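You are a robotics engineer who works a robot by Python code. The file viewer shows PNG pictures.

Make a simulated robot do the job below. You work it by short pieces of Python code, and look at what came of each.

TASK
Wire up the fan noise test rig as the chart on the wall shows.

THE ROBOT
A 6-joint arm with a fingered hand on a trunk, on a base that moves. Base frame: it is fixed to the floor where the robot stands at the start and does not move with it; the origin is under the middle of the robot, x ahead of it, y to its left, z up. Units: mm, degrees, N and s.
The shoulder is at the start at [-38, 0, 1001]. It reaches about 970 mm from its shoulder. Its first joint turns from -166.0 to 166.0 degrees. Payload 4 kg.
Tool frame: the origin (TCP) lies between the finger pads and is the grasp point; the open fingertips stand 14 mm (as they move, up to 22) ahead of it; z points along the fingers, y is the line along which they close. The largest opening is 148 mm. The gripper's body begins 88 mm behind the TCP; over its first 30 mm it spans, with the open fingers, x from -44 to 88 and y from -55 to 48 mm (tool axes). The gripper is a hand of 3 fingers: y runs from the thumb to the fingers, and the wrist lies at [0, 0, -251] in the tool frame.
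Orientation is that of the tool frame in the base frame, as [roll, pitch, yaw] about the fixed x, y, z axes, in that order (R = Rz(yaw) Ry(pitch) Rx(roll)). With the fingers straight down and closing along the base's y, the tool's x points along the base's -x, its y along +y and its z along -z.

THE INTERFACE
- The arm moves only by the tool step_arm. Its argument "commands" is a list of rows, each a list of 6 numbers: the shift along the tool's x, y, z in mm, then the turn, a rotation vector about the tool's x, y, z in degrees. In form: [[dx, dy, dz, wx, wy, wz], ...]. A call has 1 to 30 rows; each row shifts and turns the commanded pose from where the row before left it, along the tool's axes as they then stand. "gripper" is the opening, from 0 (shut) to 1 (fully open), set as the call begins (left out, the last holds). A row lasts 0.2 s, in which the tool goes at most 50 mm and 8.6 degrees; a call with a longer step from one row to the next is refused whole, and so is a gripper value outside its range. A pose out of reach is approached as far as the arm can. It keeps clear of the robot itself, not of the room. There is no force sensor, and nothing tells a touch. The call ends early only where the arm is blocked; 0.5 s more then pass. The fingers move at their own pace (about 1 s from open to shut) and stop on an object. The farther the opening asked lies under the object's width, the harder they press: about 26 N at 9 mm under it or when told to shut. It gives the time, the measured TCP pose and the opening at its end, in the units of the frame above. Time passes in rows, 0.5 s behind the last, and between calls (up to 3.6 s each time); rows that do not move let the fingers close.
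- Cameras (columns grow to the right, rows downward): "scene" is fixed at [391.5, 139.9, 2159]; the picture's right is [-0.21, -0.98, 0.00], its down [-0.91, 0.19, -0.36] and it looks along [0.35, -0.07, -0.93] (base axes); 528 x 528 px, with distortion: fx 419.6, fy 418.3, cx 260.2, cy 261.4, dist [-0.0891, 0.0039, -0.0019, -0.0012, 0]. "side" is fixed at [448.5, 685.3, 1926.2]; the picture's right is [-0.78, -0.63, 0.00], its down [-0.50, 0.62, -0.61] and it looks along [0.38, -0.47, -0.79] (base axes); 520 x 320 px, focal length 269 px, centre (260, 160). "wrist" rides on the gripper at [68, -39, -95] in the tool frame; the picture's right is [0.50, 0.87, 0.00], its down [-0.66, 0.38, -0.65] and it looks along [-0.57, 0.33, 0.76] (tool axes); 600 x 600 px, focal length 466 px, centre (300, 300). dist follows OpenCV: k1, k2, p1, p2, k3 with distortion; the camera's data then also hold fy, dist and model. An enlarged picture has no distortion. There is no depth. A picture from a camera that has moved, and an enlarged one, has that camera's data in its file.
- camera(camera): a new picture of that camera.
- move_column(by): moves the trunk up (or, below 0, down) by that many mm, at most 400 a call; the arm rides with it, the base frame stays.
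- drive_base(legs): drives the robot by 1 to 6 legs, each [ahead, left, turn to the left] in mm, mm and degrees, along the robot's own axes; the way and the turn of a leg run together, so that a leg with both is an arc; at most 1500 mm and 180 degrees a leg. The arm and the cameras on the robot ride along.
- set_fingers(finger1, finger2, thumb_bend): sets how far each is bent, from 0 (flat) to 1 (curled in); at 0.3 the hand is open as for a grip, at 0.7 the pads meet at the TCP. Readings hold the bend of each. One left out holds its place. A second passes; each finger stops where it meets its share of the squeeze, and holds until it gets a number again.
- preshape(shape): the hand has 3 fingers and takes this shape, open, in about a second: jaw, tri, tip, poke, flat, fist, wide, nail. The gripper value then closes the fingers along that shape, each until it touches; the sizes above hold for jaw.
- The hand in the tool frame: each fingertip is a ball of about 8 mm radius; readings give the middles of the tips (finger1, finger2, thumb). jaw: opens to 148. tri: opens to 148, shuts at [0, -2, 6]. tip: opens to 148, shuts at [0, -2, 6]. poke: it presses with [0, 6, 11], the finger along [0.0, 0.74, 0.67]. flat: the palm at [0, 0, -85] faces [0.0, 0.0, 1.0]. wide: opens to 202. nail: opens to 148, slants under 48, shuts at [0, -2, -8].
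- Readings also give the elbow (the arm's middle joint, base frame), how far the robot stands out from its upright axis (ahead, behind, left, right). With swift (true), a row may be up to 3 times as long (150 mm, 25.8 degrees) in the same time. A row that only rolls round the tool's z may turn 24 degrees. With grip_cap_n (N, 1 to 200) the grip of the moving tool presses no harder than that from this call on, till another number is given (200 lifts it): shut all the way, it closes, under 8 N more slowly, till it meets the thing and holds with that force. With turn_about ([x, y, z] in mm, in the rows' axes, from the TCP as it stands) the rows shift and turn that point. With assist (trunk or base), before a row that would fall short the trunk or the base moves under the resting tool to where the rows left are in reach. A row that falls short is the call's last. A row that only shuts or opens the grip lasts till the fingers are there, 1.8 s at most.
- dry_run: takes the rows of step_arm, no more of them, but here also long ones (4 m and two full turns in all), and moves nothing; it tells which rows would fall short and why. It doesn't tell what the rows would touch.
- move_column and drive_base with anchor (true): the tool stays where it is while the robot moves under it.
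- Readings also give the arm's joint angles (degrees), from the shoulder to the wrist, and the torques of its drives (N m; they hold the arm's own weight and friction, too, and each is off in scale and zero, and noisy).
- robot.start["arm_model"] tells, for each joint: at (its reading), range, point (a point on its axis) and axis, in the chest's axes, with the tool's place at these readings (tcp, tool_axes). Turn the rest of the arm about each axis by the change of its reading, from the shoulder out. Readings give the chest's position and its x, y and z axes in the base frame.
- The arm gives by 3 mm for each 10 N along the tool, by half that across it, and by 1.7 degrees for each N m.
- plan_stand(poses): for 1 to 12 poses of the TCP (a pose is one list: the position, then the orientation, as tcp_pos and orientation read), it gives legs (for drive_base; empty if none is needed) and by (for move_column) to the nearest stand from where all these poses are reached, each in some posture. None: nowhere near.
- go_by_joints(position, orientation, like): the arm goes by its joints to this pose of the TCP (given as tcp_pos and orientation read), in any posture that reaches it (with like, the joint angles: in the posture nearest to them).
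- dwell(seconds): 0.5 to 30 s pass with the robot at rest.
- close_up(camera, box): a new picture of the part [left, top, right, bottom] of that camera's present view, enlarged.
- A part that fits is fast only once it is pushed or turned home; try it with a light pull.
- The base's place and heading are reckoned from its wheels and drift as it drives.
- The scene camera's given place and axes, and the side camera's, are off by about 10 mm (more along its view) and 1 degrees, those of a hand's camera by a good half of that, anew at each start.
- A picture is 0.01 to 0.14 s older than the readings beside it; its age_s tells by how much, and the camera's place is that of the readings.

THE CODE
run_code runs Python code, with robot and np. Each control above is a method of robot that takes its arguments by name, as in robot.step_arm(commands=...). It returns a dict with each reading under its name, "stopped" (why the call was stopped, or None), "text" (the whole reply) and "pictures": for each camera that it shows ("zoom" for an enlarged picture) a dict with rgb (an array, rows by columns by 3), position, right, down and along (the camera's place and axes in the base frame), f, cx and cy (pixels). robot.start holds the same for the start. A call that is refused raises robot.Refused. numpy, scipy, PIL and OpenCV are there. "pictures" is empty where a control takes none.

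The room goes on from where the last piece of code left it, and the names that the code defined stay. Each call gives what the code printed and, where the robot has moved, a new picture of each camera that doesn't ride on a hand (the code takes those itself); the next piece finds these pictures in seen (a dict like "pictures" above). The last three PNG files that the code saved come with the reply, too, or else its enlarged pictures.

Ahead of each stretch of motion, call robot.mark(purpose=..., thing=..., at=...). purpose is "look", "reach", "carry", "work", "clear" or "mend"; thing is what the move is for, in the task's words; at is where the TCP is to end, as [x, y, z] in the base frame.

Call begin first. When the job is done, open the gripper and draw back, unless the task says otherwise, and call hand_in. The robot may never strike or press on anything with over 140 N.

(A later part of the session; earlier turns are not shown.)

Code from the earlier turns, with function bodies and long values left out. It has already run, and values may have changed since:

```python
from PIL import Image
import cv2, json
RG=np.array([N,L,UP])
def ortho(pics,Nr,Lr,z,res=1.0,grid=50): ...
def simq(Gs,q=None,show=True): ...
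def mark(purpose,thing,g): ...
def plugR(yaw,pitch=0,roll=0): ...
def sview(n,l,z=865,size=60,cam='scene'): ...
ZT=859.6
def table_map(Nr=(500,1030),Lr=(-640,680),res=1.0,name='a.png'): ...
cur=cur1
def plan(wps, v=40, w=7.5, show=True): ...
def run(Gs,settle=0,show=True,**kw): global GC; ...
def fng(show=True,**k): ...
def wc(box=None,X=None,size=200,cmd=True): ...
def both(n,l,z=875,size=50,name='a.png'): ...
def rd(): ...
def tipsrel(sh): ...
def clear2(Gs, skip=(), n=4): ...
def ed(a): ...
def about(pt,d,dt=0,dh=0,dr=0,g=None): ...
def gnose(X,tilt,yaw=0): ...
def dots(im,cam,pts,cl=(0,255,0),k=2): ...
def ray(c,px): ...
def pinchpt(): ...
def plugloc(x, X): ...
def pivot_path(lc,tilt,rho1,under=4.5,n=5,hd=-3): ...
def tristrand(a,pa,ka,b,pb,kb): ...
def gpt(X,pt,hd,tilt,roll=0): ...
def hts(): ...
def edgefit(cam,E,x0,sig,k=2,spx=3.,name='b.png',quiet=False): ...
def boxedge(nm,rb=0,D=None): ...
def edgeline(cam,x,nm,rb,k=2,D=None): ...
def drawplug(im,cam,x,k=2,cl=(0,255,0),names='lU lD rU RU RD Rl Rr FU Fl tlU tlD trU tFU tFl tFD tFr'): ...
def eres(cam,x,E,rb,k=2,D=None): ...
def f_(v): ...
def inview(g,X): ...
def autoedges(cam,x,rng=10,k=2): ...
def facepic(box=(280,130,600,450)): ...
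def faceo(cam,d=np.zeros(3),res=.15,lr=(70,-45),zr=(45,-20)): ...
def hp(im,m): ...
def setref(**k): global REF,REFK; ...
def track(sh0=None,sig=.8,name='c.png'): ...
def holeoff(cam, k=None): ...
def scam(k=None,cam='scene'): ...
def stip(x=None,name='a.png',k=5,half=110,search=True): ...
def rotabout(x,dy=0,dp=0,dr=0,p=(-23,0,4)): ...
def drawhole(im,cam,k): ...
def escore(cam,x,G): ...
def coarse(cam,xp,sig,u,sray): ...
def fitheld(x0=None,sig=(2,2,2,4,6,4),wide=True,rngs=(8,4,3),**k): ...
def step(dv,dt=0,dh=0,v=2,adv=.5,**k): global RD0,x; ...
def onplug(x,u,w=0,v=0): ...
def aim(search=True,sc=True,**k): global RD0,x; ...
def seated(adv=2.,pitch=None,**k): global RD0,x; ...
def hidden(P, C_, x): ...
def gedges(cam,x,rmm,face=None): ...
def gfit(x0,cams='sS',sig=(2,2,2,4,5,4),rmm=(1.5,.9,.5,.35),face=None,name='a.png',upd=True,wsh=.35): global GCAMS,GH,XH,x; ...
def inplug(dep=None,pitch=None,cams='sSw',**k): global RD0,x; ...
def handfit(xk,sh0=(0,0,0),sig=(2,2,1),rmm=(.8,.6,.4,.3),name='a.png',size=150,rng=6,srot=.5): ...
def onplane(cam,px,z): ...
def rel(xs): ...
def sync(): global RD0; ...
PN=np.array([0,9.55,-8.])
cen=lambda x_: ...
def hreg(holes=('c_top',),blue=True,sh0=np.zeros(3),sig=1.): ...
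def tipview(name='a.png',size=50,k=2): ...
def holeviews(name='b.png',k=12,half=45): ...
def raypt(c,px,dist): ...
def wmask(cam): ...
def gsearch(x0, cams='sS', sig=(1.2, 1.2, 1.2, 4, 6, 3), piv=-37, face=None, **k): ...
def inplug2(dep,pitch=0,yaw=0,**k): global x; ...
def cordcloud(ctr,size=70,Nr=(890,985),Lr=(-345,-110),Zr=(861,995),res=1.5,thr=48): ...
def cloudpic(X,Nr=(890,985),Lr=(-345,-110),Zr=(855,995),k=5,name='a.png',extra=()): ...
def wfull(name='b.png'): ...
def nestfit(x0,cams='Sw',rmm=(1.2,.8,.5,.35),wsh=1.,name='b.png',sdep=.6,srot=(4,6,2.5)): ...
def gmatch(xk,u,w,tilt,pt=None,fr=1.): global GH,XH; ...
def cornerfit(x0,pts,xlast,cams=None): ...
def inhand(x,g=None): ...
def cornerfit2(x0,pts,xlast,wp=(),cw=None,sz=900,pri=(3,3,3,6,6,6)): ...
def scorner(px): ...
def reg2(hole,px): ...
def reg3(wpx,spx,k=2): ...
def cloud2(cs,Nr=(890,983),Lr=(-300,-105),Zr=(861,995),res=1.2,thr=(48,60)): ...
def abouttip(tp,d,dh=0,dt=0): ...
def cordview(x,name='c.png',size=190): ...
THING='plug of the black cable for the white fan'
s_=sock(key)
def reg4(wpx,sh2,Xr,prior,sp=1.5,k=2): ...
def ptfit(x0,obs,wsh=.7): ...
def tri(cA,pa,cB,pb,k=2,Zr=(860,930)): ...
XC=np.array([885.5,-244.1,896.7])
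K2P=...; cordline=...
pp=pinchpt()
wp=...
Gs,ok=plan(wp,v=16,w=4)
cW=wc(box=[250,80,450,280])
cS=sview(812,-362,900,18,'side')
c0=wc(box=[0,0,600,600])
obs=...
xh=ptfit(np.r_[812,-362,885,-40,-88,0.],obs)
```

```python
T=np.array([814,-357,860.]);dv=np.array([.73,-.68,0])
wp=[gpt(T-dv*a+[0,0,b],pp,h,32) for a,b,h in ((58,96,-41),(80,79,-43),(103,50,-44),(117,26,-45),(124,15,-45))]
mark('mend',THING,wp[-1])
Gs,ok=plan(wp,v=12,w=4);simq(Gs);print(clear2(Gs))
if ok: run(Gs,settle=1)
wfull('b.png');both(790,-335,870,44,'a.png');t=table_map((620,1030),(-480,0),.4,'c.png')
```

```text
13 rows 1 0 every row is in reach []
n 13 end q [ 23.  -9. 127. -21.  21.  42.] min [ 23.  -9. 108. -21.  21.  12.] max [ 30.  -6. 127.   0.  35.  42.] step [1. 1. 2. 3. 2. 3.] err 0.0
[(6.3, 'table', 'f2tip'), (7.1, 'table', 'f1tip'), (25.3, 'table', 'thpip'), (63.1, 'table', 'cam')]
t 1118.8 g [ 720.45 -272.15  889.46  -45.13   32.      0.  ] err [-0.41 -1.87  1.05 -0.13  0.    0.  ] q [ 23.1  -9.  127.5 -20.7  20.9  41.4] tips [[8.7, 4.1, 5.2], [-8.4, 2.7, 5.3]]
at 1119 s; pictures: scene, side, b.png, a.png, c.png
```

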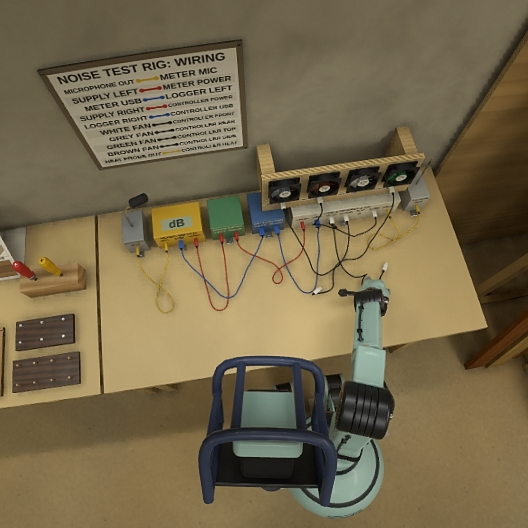

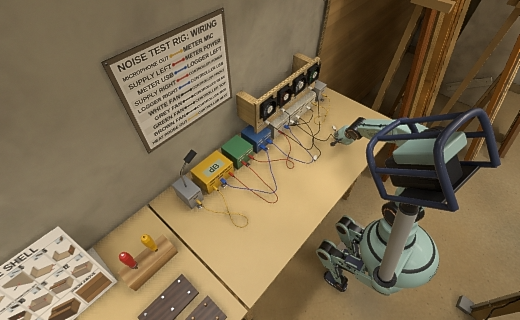

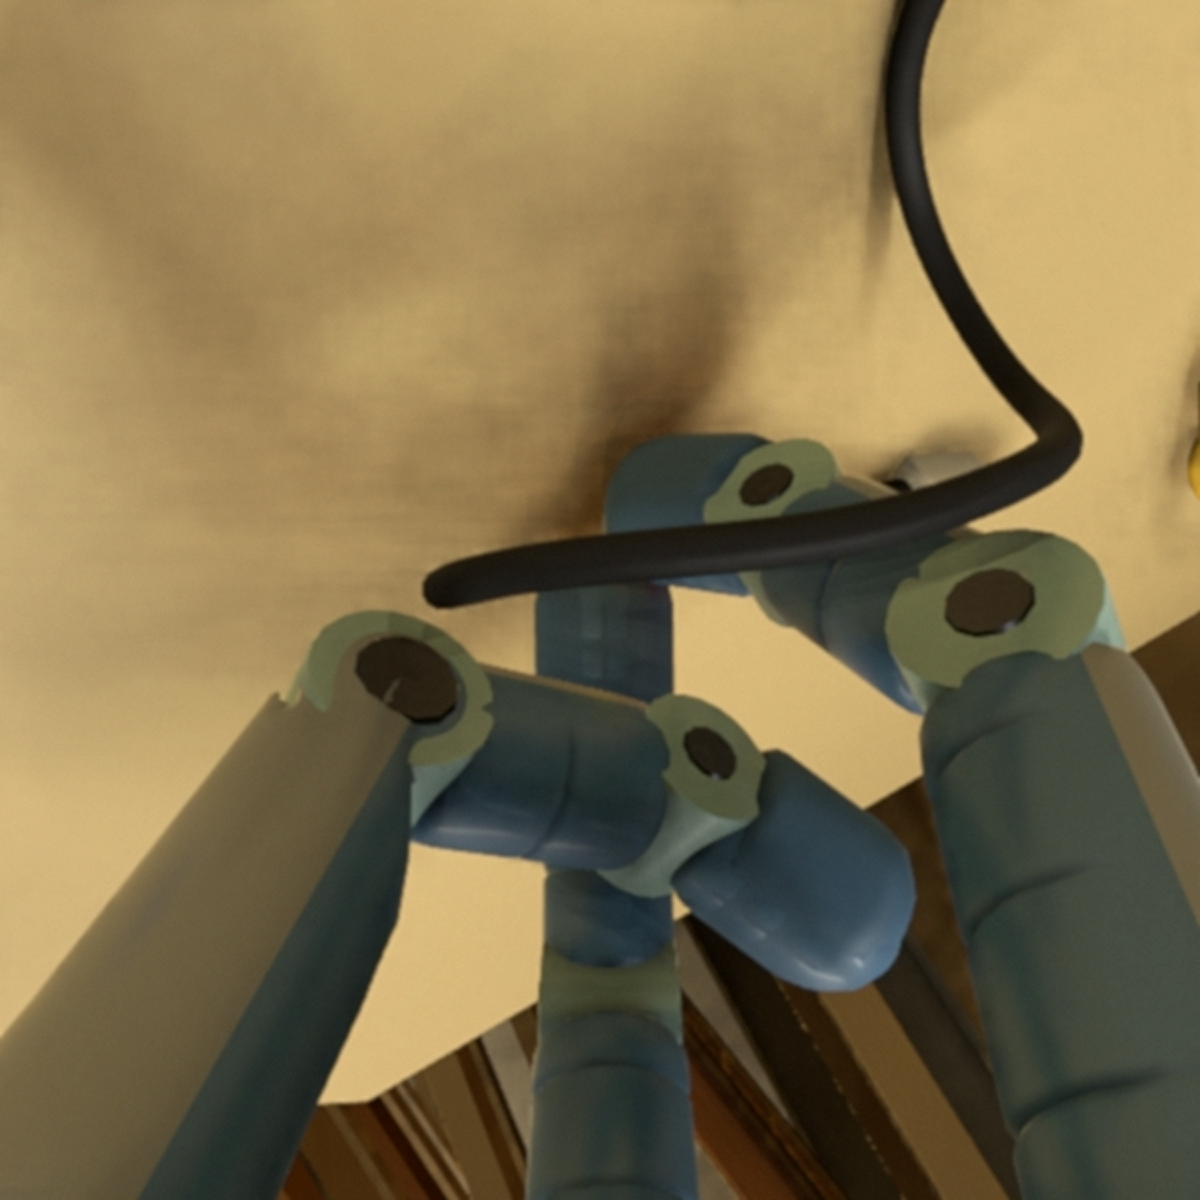

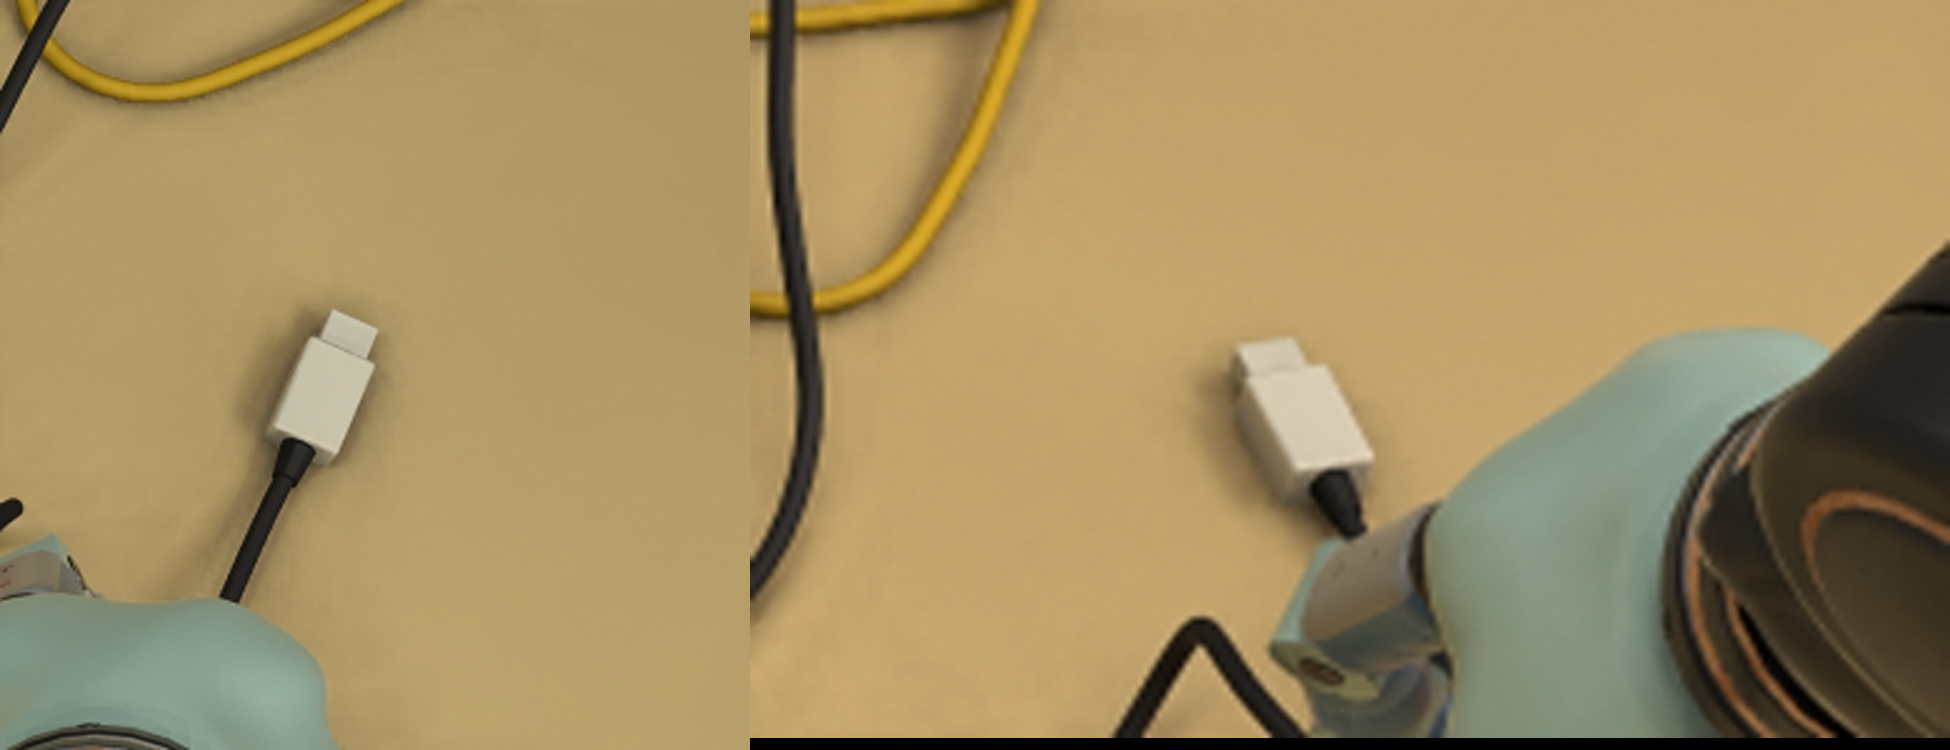

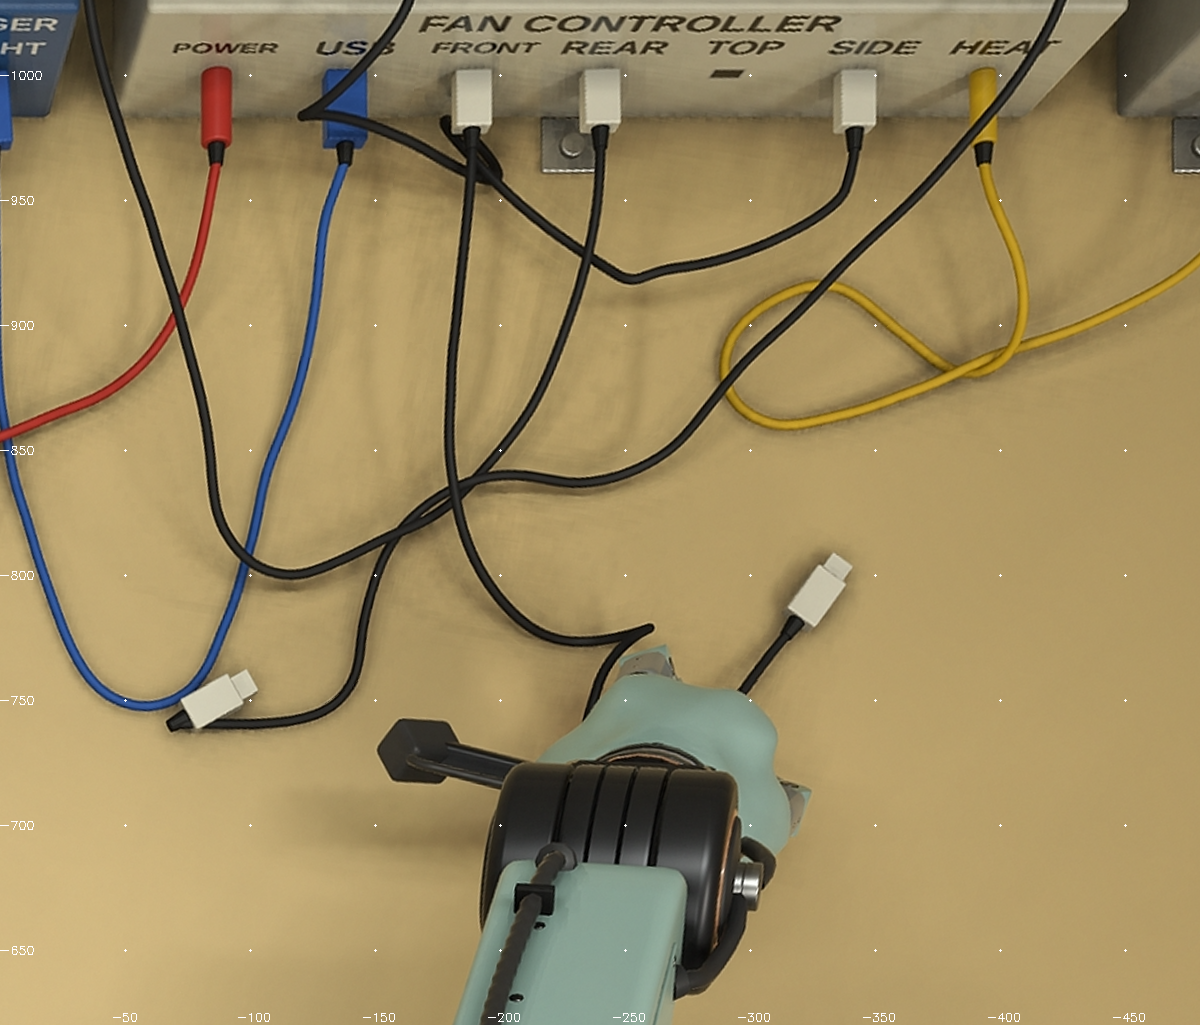

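```python
fng(a=.63,b=.63)
wp=[about(pp,np.array([2,-3,18.])),about(pp,np.array([16,-14,48.]),dh=3)]
Gs,ok=plan(wp,v=18,w=4);run(Gs,settle=2)
wfull('b.png');both(790,-325,870,44,'a.png');t=table_map((620,1030),(-480,0),.4,'c.png')
```

```text
t 1120.1 bend [0.63, 0.63, 1.0] [[17.5, 9.8, 5.9], [-18.4, 9.9, 5.9], [0.5, 27.8, -39.0]] w 37.2
3 rows 1 0 every row is in reach []
t 1121.3 g [ 735.2  -285.4   938.06  -41.93   31.9    -0.1 ] err [-1.55 -0.98  1.65  0.07 -0.1  -0.1 ] q [ 26.4 -10.3 120.1  -7.3  27.8  23.1] tips [[17.5, 9.8, 5.9], [-18.4, 9.9, 5.9]]
at 1121 s; pictures: scene, side, b.png, a.png, c.png
```

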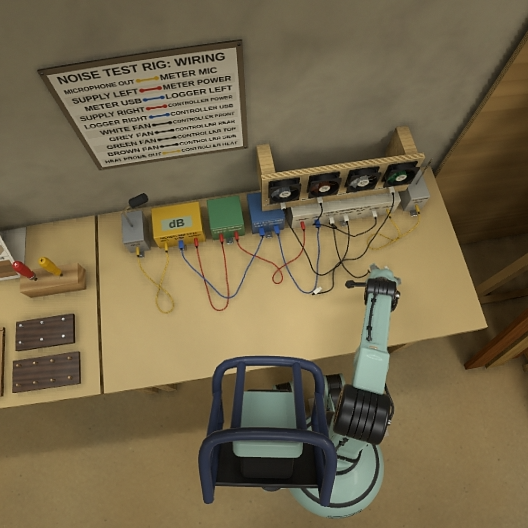

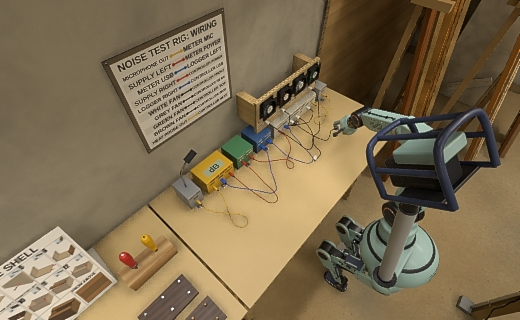

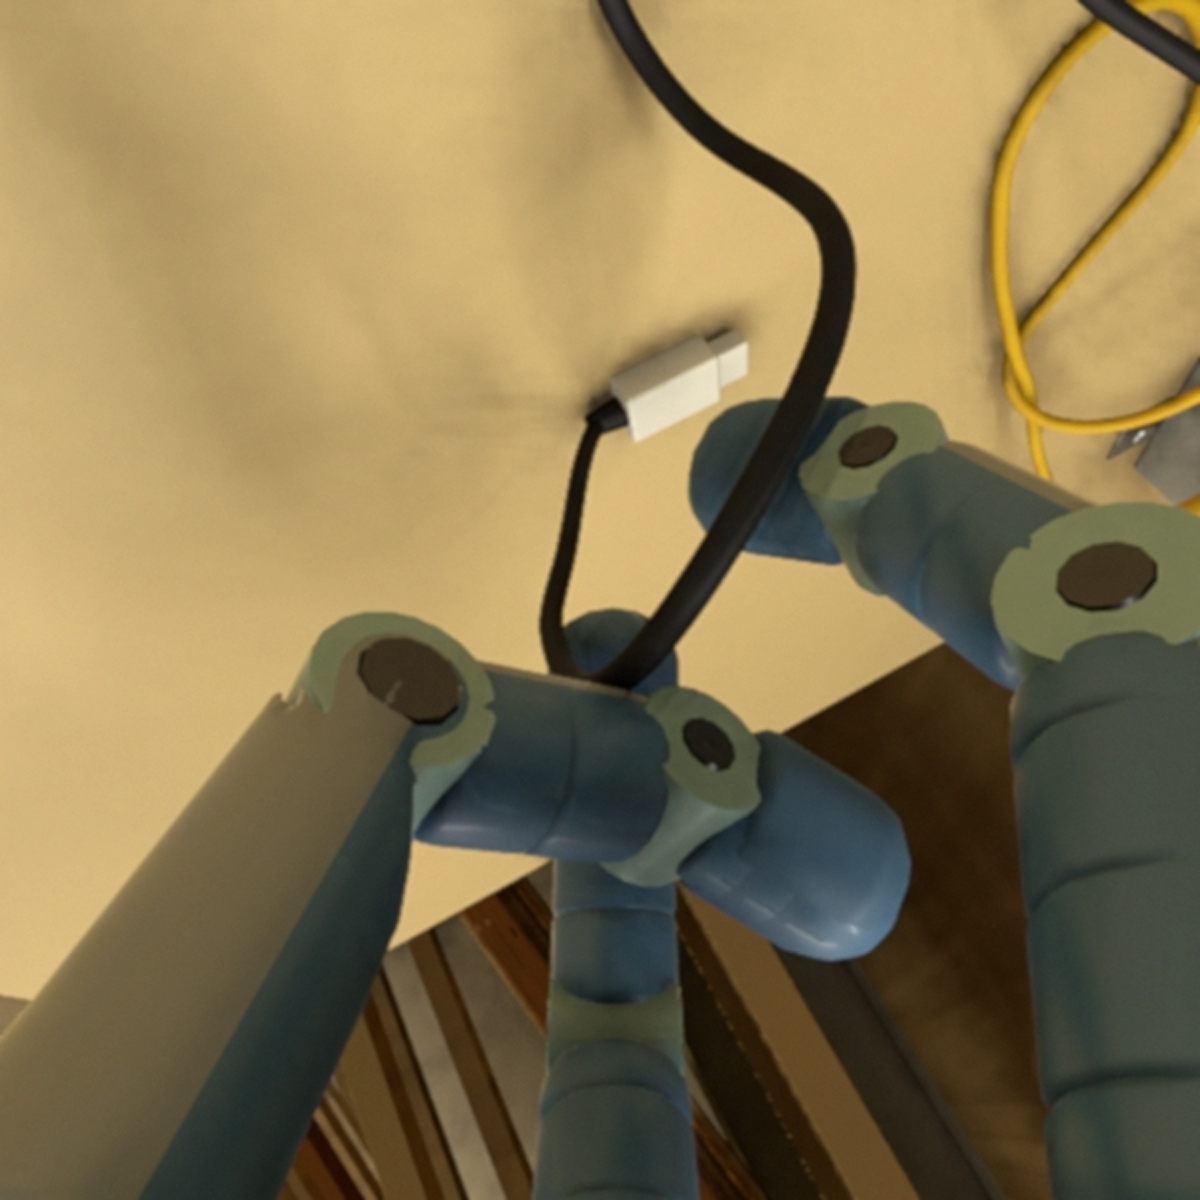

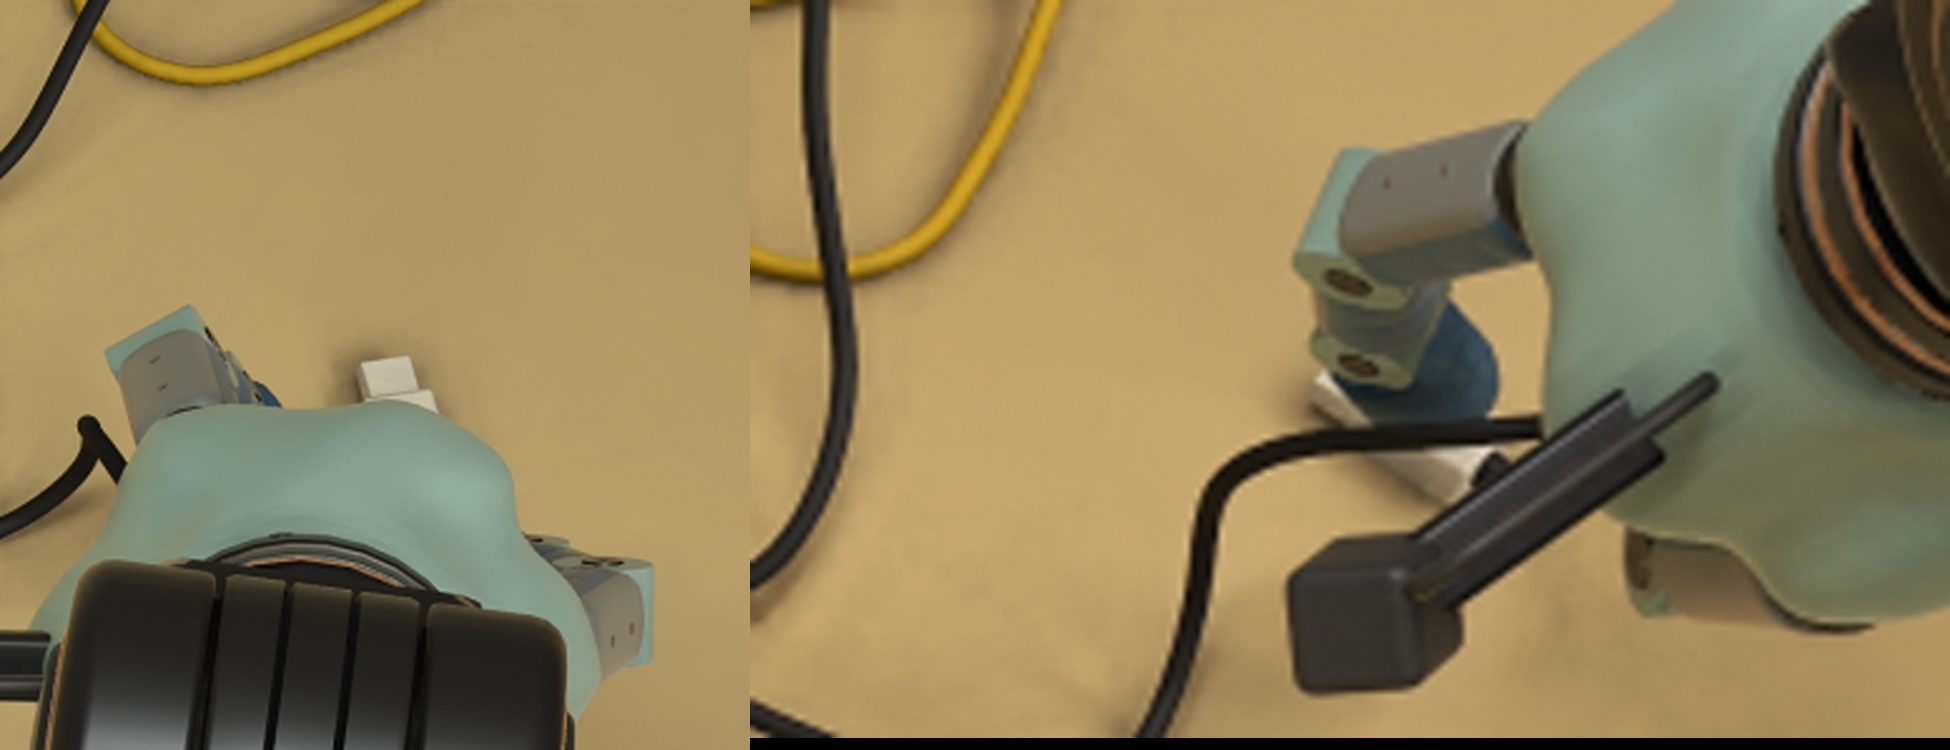

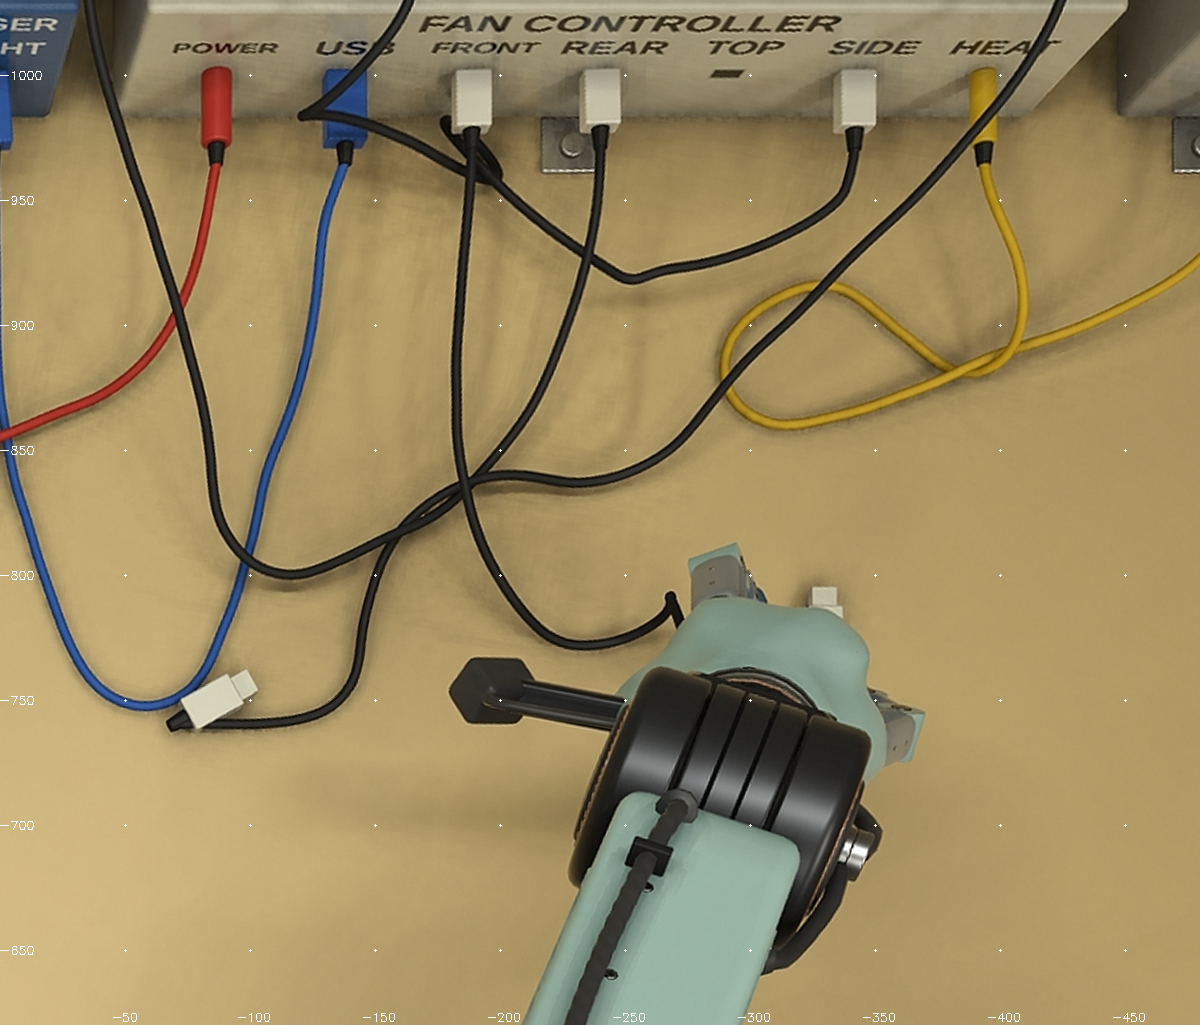

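```python
c0=wc(box=[0,0,600,600]);cB=sview(790,-325,870,35,'side');kk=1200/520
pb=[(np.array(p)-[750,0])*2/kk for p in [(1140,740),(1185,640),(1203,550),(1222,488),(1270,448),(1340,434),(1440,430),(1540,426),(1640,424)]]
print(tri(c0,[(680,100),(760,165),(825,215),(836,290),(808,390),(768,475),(715,565),(665,635),(630,670)],cB,pb,k=2,Zr=(860,985)))
print('tips',tipsrel(np.zeros(3))+s_)
c=wc(box=[220,150,460,390]);Image.fromarray(cv2.resize(np.clip(c['rgb']*1.5,0,255).astype(np.uint8),None,fx=2,fy=2,interpolation=cv2.INTER_CUBIC)).save('a.png')
```

```text
[[ 780.6 -265.3  865.5    0.3    4. ]
 [ 782.  -264.9  886.2    0.3    3. ]
 [ 778.2 -257.8  907.2    0.2    2. ]
 [ 772.  -257.9  918.8    0.1    1.5]
 [ 759.7 -255.7  931.2    0.2    1.5]
 [ 750.1 -255.8  938.5    0.3    1.5]
 [ 740.6 -258.6  943.5    0.2    1.2]
 [ 733.1 -263.1  945.8    0.1    1. ]
 [ 728.7 -268.5  945.     0.2    1.2]]
tips [[ 755.38 -277.65  925.84]
 [ 731.42 -304.38  925.89]
 [ 738.28 -284.99  972.85]]
at 1121 s; pictures: a.png
```

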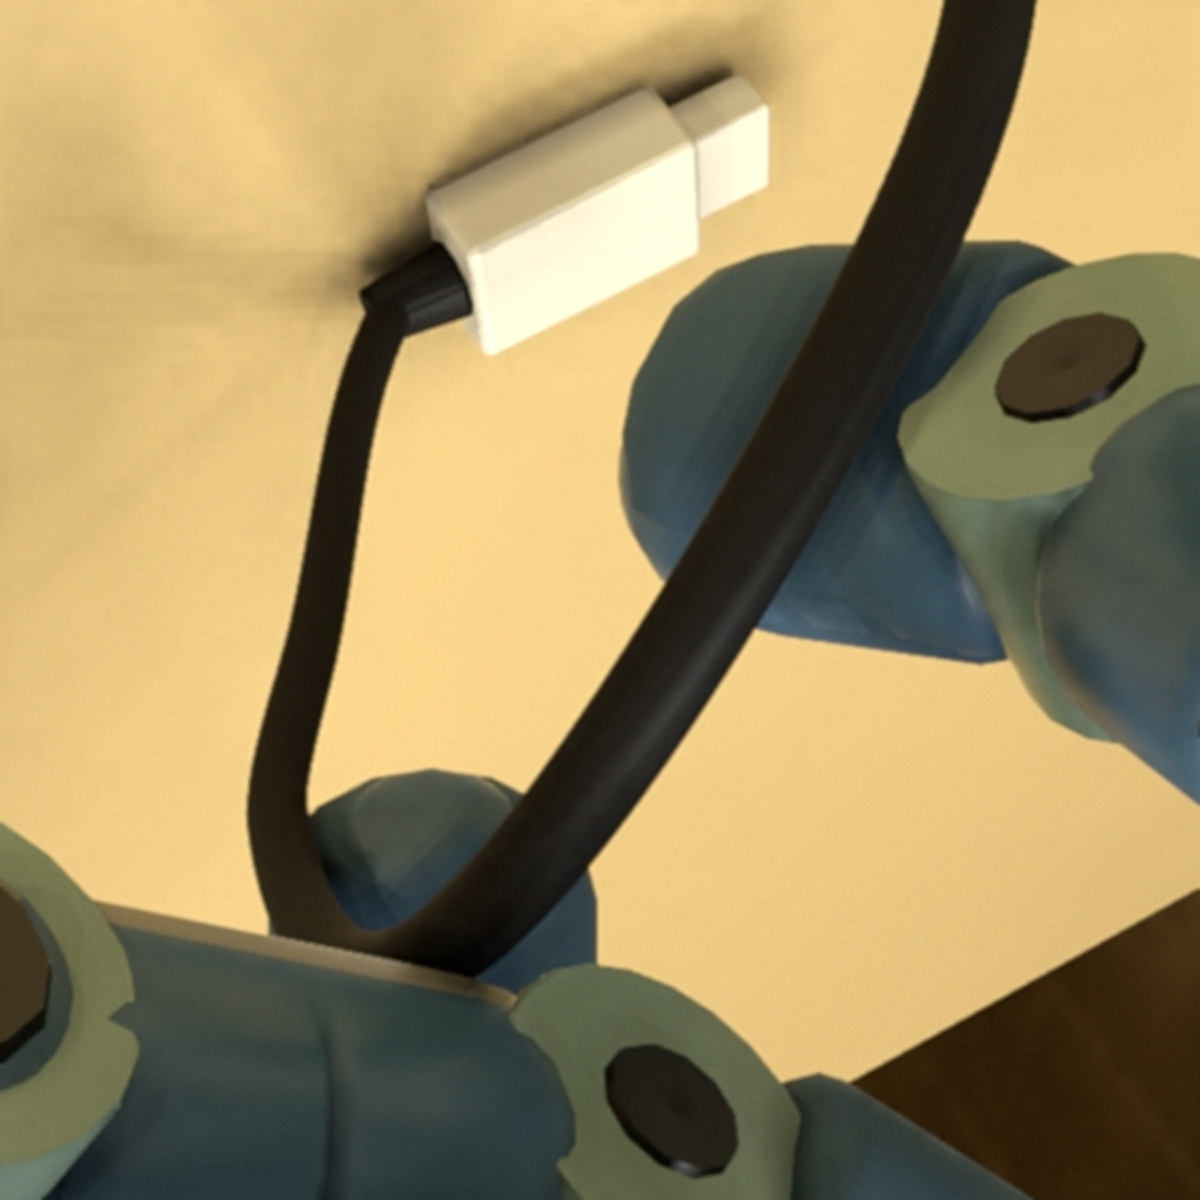

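```python
wp=[about(pp,np.array([10,-8,30.]),dh=6),gpt(np.array([768,-330,985.]),PN,-8,30)]
mark('reach',THING,gpt(np.array([772,-330,871.]),PN,0,30))
Gs,ok=plan(wp,v=22,w=7);simq(Gs);run(Gs[:3],show=False);run(Gs[3:],gripper=.15,grip_cap_n=8);fng(t=1)
wfull('b.png');both(770,-305,880,50,'a.png');t=table_map((620,1030),(-480,0),.4,'c.png')
```

```text
8 rows 1 0 every row is in reach []
n 8 end q [ 43.  -2. 104.  34.  48. -51.] min [ 27. -11. 104.  -5.  29. -51.] max [ 43.  -2. 119.  34.  48.  20.] step [ 4.  2.  3. 10.  4. 16.] err 0.0
t 1123.9 g [ 763.73 -332.22  984.89   -8.23   30.2    -0.  ] err [-2.52 -2.47  0.91 -0.23  0.2  -0.  ] q [ 43.7  -2.3 103.7  34.9  47.6 -51.9] tips [[15.8, 8.5, -10.1], [-15.9, 8.4, -10.1]]
t 1125.2 bend [0.69, 0.7, 0.92] [[18.6, 10.1, -8.6], [-16.6, 10.3, -8.7], [0.2, 3.3, -19.0]] w 6.5
at 1125 s; pictures: scene, side, b.png, a.png, c.png
```

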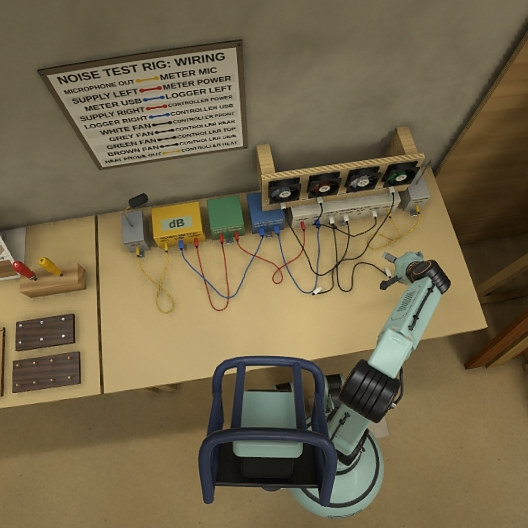

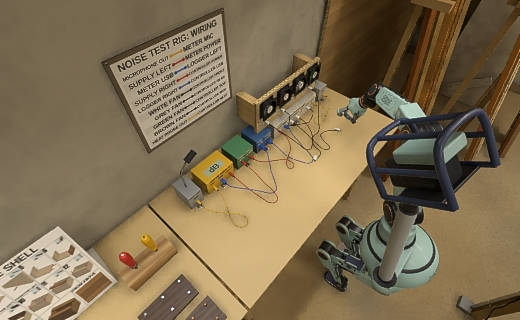

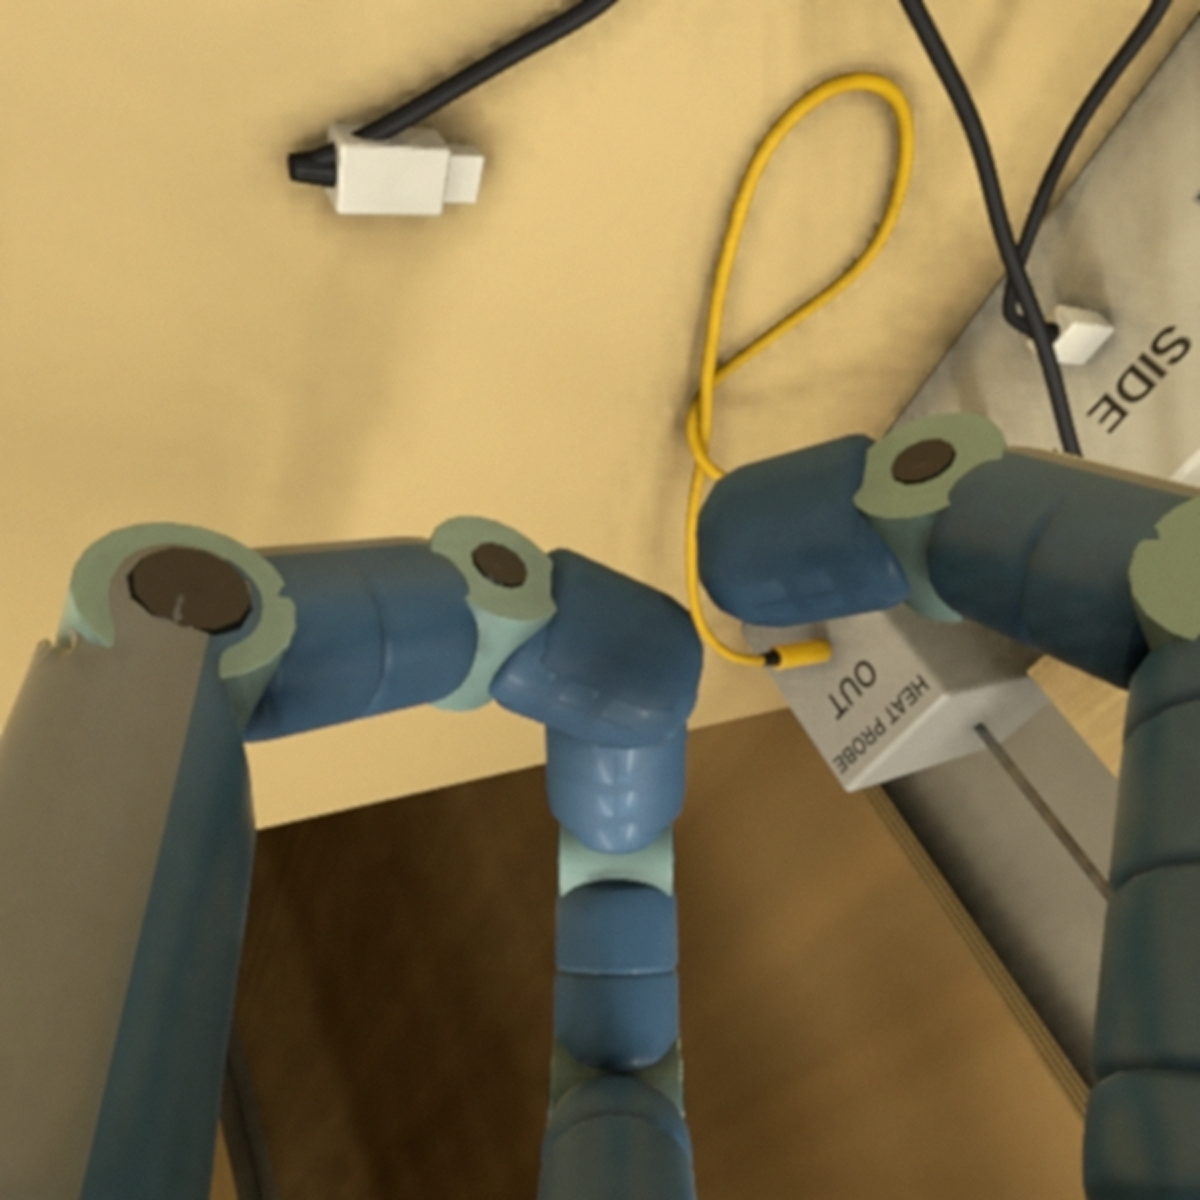

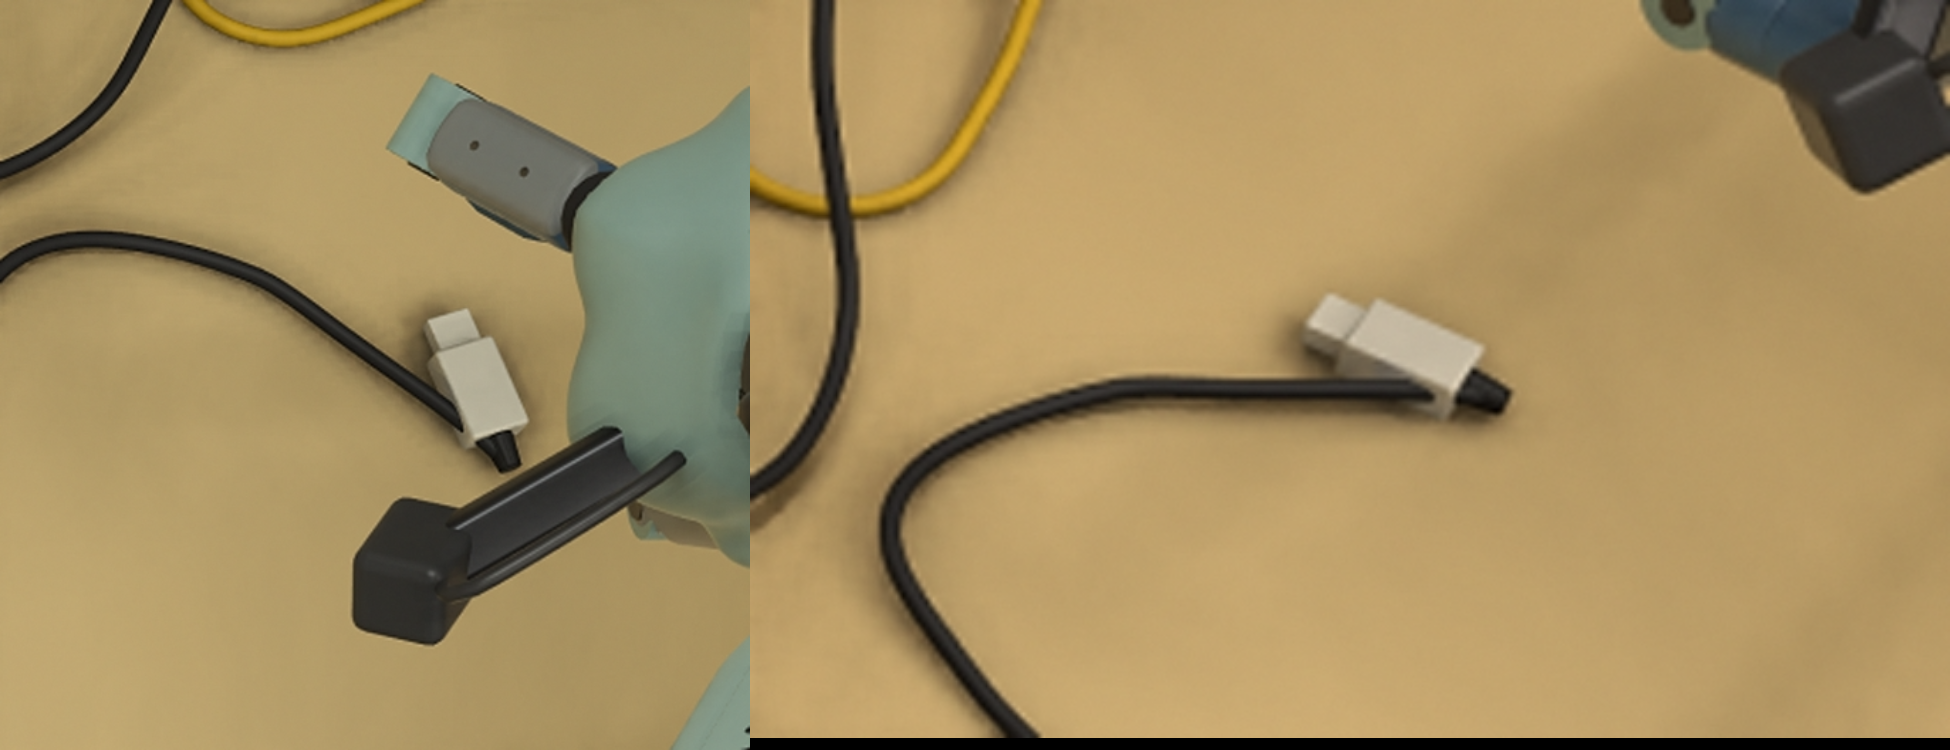

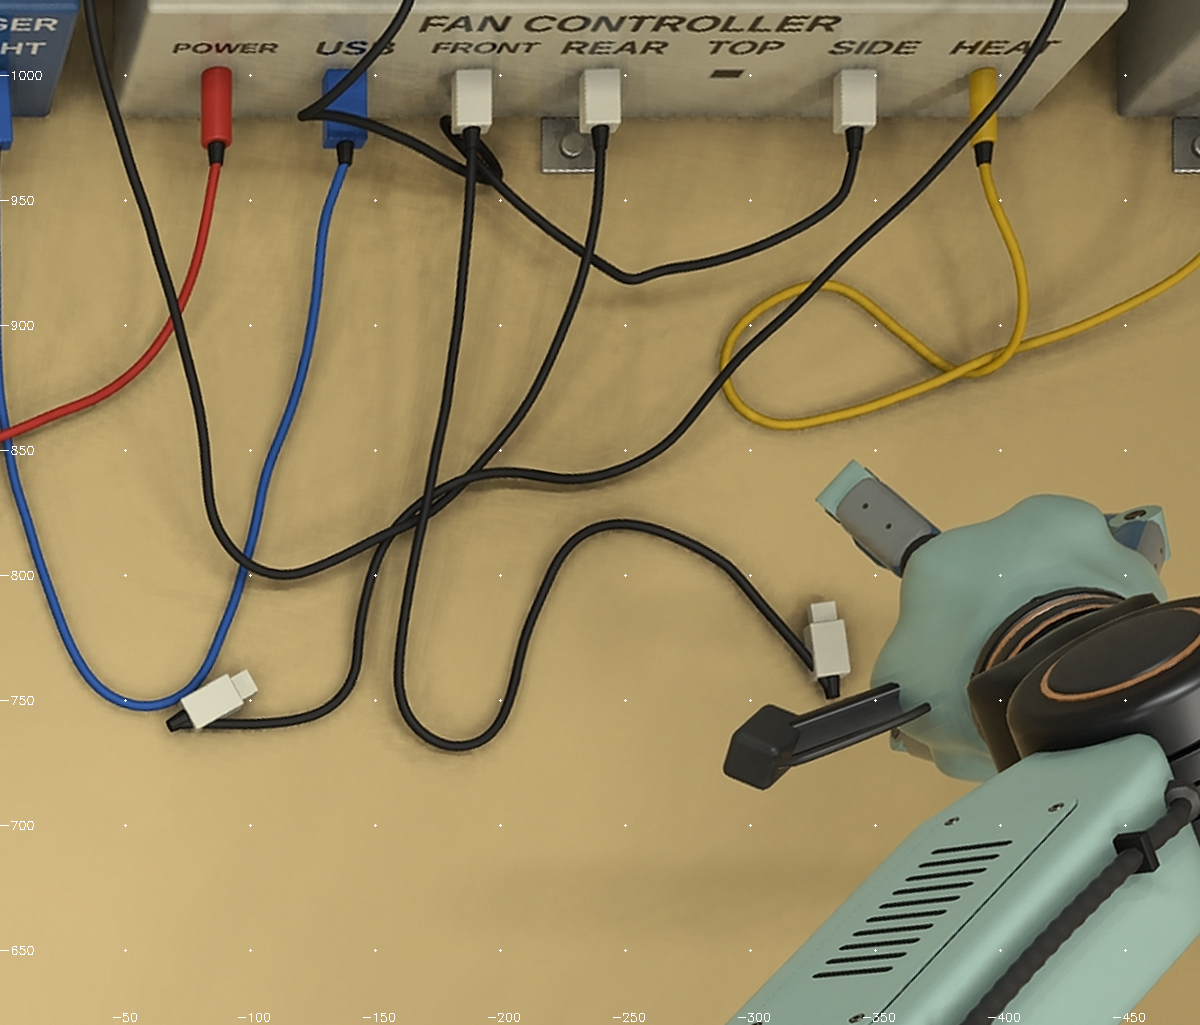

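```python
xk=gfit(np.r_[789,-329,ZT+4.5,4,0,0],'s',sig=(2,2,.05,4,.1,.1),rmm=(2,1.5,1.2,.9,.5,.35),upd=False,name='b.png');xk[4:]=0;xk[2]=ZT+4.5;print(xk)
mark('reach',THING,gpt(onplug(xk,22,6.5),PN,xk[3],30))
gA=gpt(onplug(xk,17,32),PN,xk[3]-6,30)
Gs,ok=plan([gA],v=22,w=6);simq(Gs)
if ok:
    run(Gs,settle=1);sh=handfit(xk,sh0=(0,0,0),sig=(2,2,1),rng=4.2);print(hts(),rd(),cur['bend'],cur['fingertips'])
```

```text
plug rel [-195.6   -49.46  -35.41] ypr [ 7.31  0.01 -0.02] sd [0.03 0.05 0.06 0.16 0.1  0.1 ] n [86] wrist off 
[ 788.69 -328.26  864.1     7.31    0.      0.  ]
6 rows 1 0 every row is in reach []
n 6 end q [ 43.   5. 109.  46.  41. -74.] min [ 43.  -1. 104.  36.  41. -74.] max [ 43.   5. 109.  46.  47. -54.] step [0. 2. 2. 3. 2. 5.] err 0.0
t 1127.1 g [ 772.65 -332.44  896.37    1.37   29.9     0.  ] err [-1.37 -2.48  1.3   0.06 -0.1   0.  ] q [ 43.1   5.5 109.1  46.   41.5 -73.6] tips [[18.6, 10.1, -8.6], [-16.6, 10.3, -8.7]]
hand shift [0.63 1.31 0.42] rot [-0.04 -0.43 -0.24] ray [ 0.63 -0.48 -0.61] n 79
[38.59 38.78 75.59] [-1.27 -0.48  1.1 ] [0.69, 0.69, 1.0] [[18.6, 10.1, -8.6], [-16.6, 10.3, -8.7], [0.2, 27.8, -41.1]]
at 1127 s; pictures: scene, side, b.png, a.png
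```

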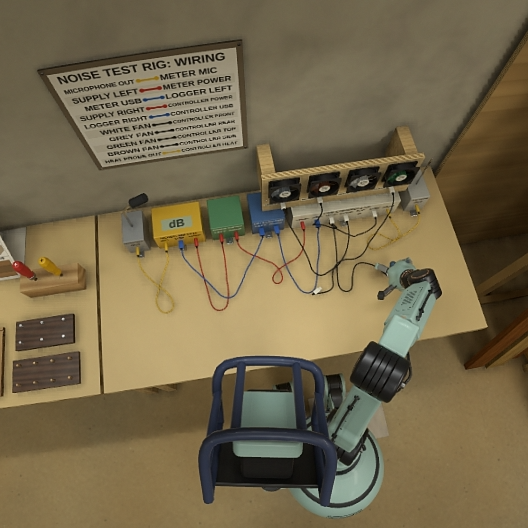

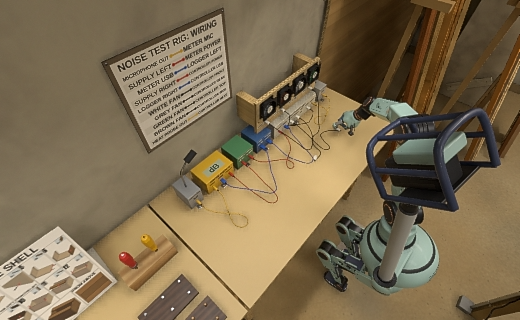

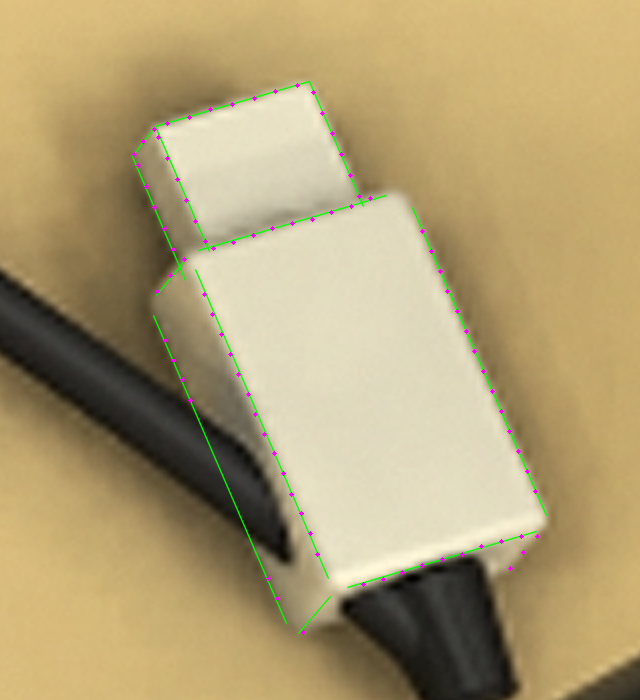

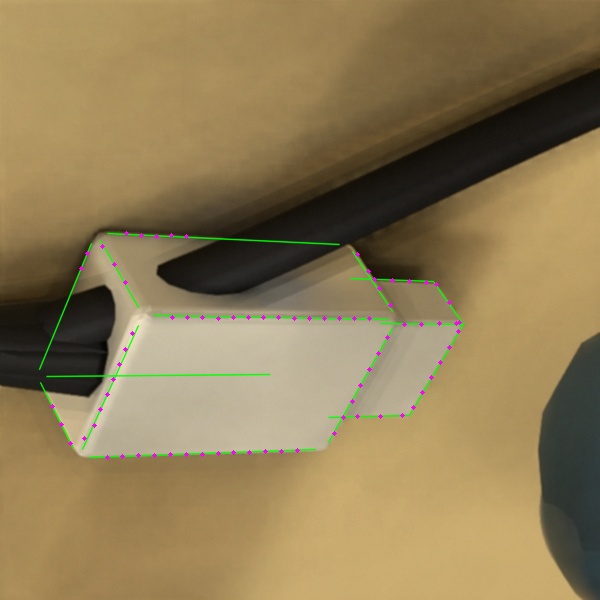

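```python
import inspect
table_map((660,1030),(-450,-40),res=.35,name='b.png')
both(775,-325,865,40,'a.png')
c_=robot.camera(camera='wrist')['pictures']['wrist'];Image.fromarray(cv2.resize(c_['rgb'],(1100,1100),interpolation=cv2.INTER_CUBIC)).save('c.png')
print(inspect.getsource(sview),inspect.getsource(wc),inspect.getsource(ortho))
```

```text
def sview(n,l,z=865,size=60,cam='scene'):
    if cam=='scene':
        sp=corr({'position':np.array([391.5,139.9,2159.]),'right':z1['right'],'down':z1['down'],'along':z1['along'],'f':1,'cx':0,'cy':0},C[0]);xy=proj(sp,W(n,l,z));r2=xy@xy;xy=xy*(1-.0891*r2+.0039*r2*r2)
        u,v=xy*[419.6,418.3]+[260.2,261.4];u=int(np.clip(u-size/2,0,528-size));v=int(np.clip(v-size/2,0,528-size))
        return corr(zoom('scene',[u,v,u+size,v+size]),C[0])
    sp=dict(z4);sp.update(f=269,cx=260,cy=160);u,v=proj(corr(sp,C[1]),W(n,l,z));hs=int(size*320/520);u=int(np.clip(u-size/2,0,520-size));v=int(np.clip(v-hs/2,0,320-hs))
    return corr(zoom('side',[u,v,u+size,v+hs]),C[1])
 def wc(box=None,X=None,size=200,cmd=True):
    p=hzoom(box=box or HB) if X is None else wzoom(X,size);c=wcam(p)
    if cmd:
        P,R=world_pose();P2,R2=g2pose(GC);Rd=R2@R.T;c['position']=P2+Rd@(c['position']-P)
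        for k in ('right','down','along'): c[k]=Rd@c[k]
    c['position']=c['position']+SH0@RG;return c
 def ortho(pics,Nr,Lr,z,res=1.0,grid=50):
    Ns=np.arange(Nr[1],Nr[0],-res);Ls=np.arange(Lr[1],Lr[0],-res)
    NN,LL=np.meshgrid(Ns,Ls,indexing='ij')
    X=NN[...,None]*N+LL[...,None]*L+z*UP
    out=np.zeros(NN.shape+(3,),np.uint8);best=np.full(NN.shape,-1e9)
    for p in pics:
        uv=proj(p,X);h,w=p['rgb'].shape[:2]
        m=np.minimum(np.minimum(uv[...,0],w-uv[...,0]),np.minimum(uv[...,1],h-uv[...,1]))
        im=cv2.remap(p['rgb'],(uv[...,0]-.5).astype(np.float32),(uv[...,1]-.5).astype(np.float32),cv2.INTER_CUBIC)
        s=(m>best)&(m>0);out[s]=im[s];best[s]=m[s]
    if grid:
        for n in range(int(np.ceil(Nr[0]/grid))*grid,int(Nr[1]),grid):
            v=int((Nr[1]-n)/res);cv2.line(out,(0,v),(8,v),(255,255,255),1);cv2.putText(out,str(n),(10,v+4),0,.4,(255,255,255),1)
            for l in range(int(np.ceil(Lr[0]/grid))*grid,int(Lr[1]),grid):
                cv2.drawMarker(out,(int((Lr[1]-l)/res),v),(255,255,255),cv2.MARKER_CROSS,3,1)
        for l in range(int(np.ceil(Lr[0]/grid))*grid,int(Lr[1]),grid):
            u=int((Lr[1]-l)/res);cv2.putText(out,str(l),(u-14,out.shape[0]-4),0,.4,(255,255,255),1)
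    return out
at 1127 s; pictures: b.png, a.png, c.png
```

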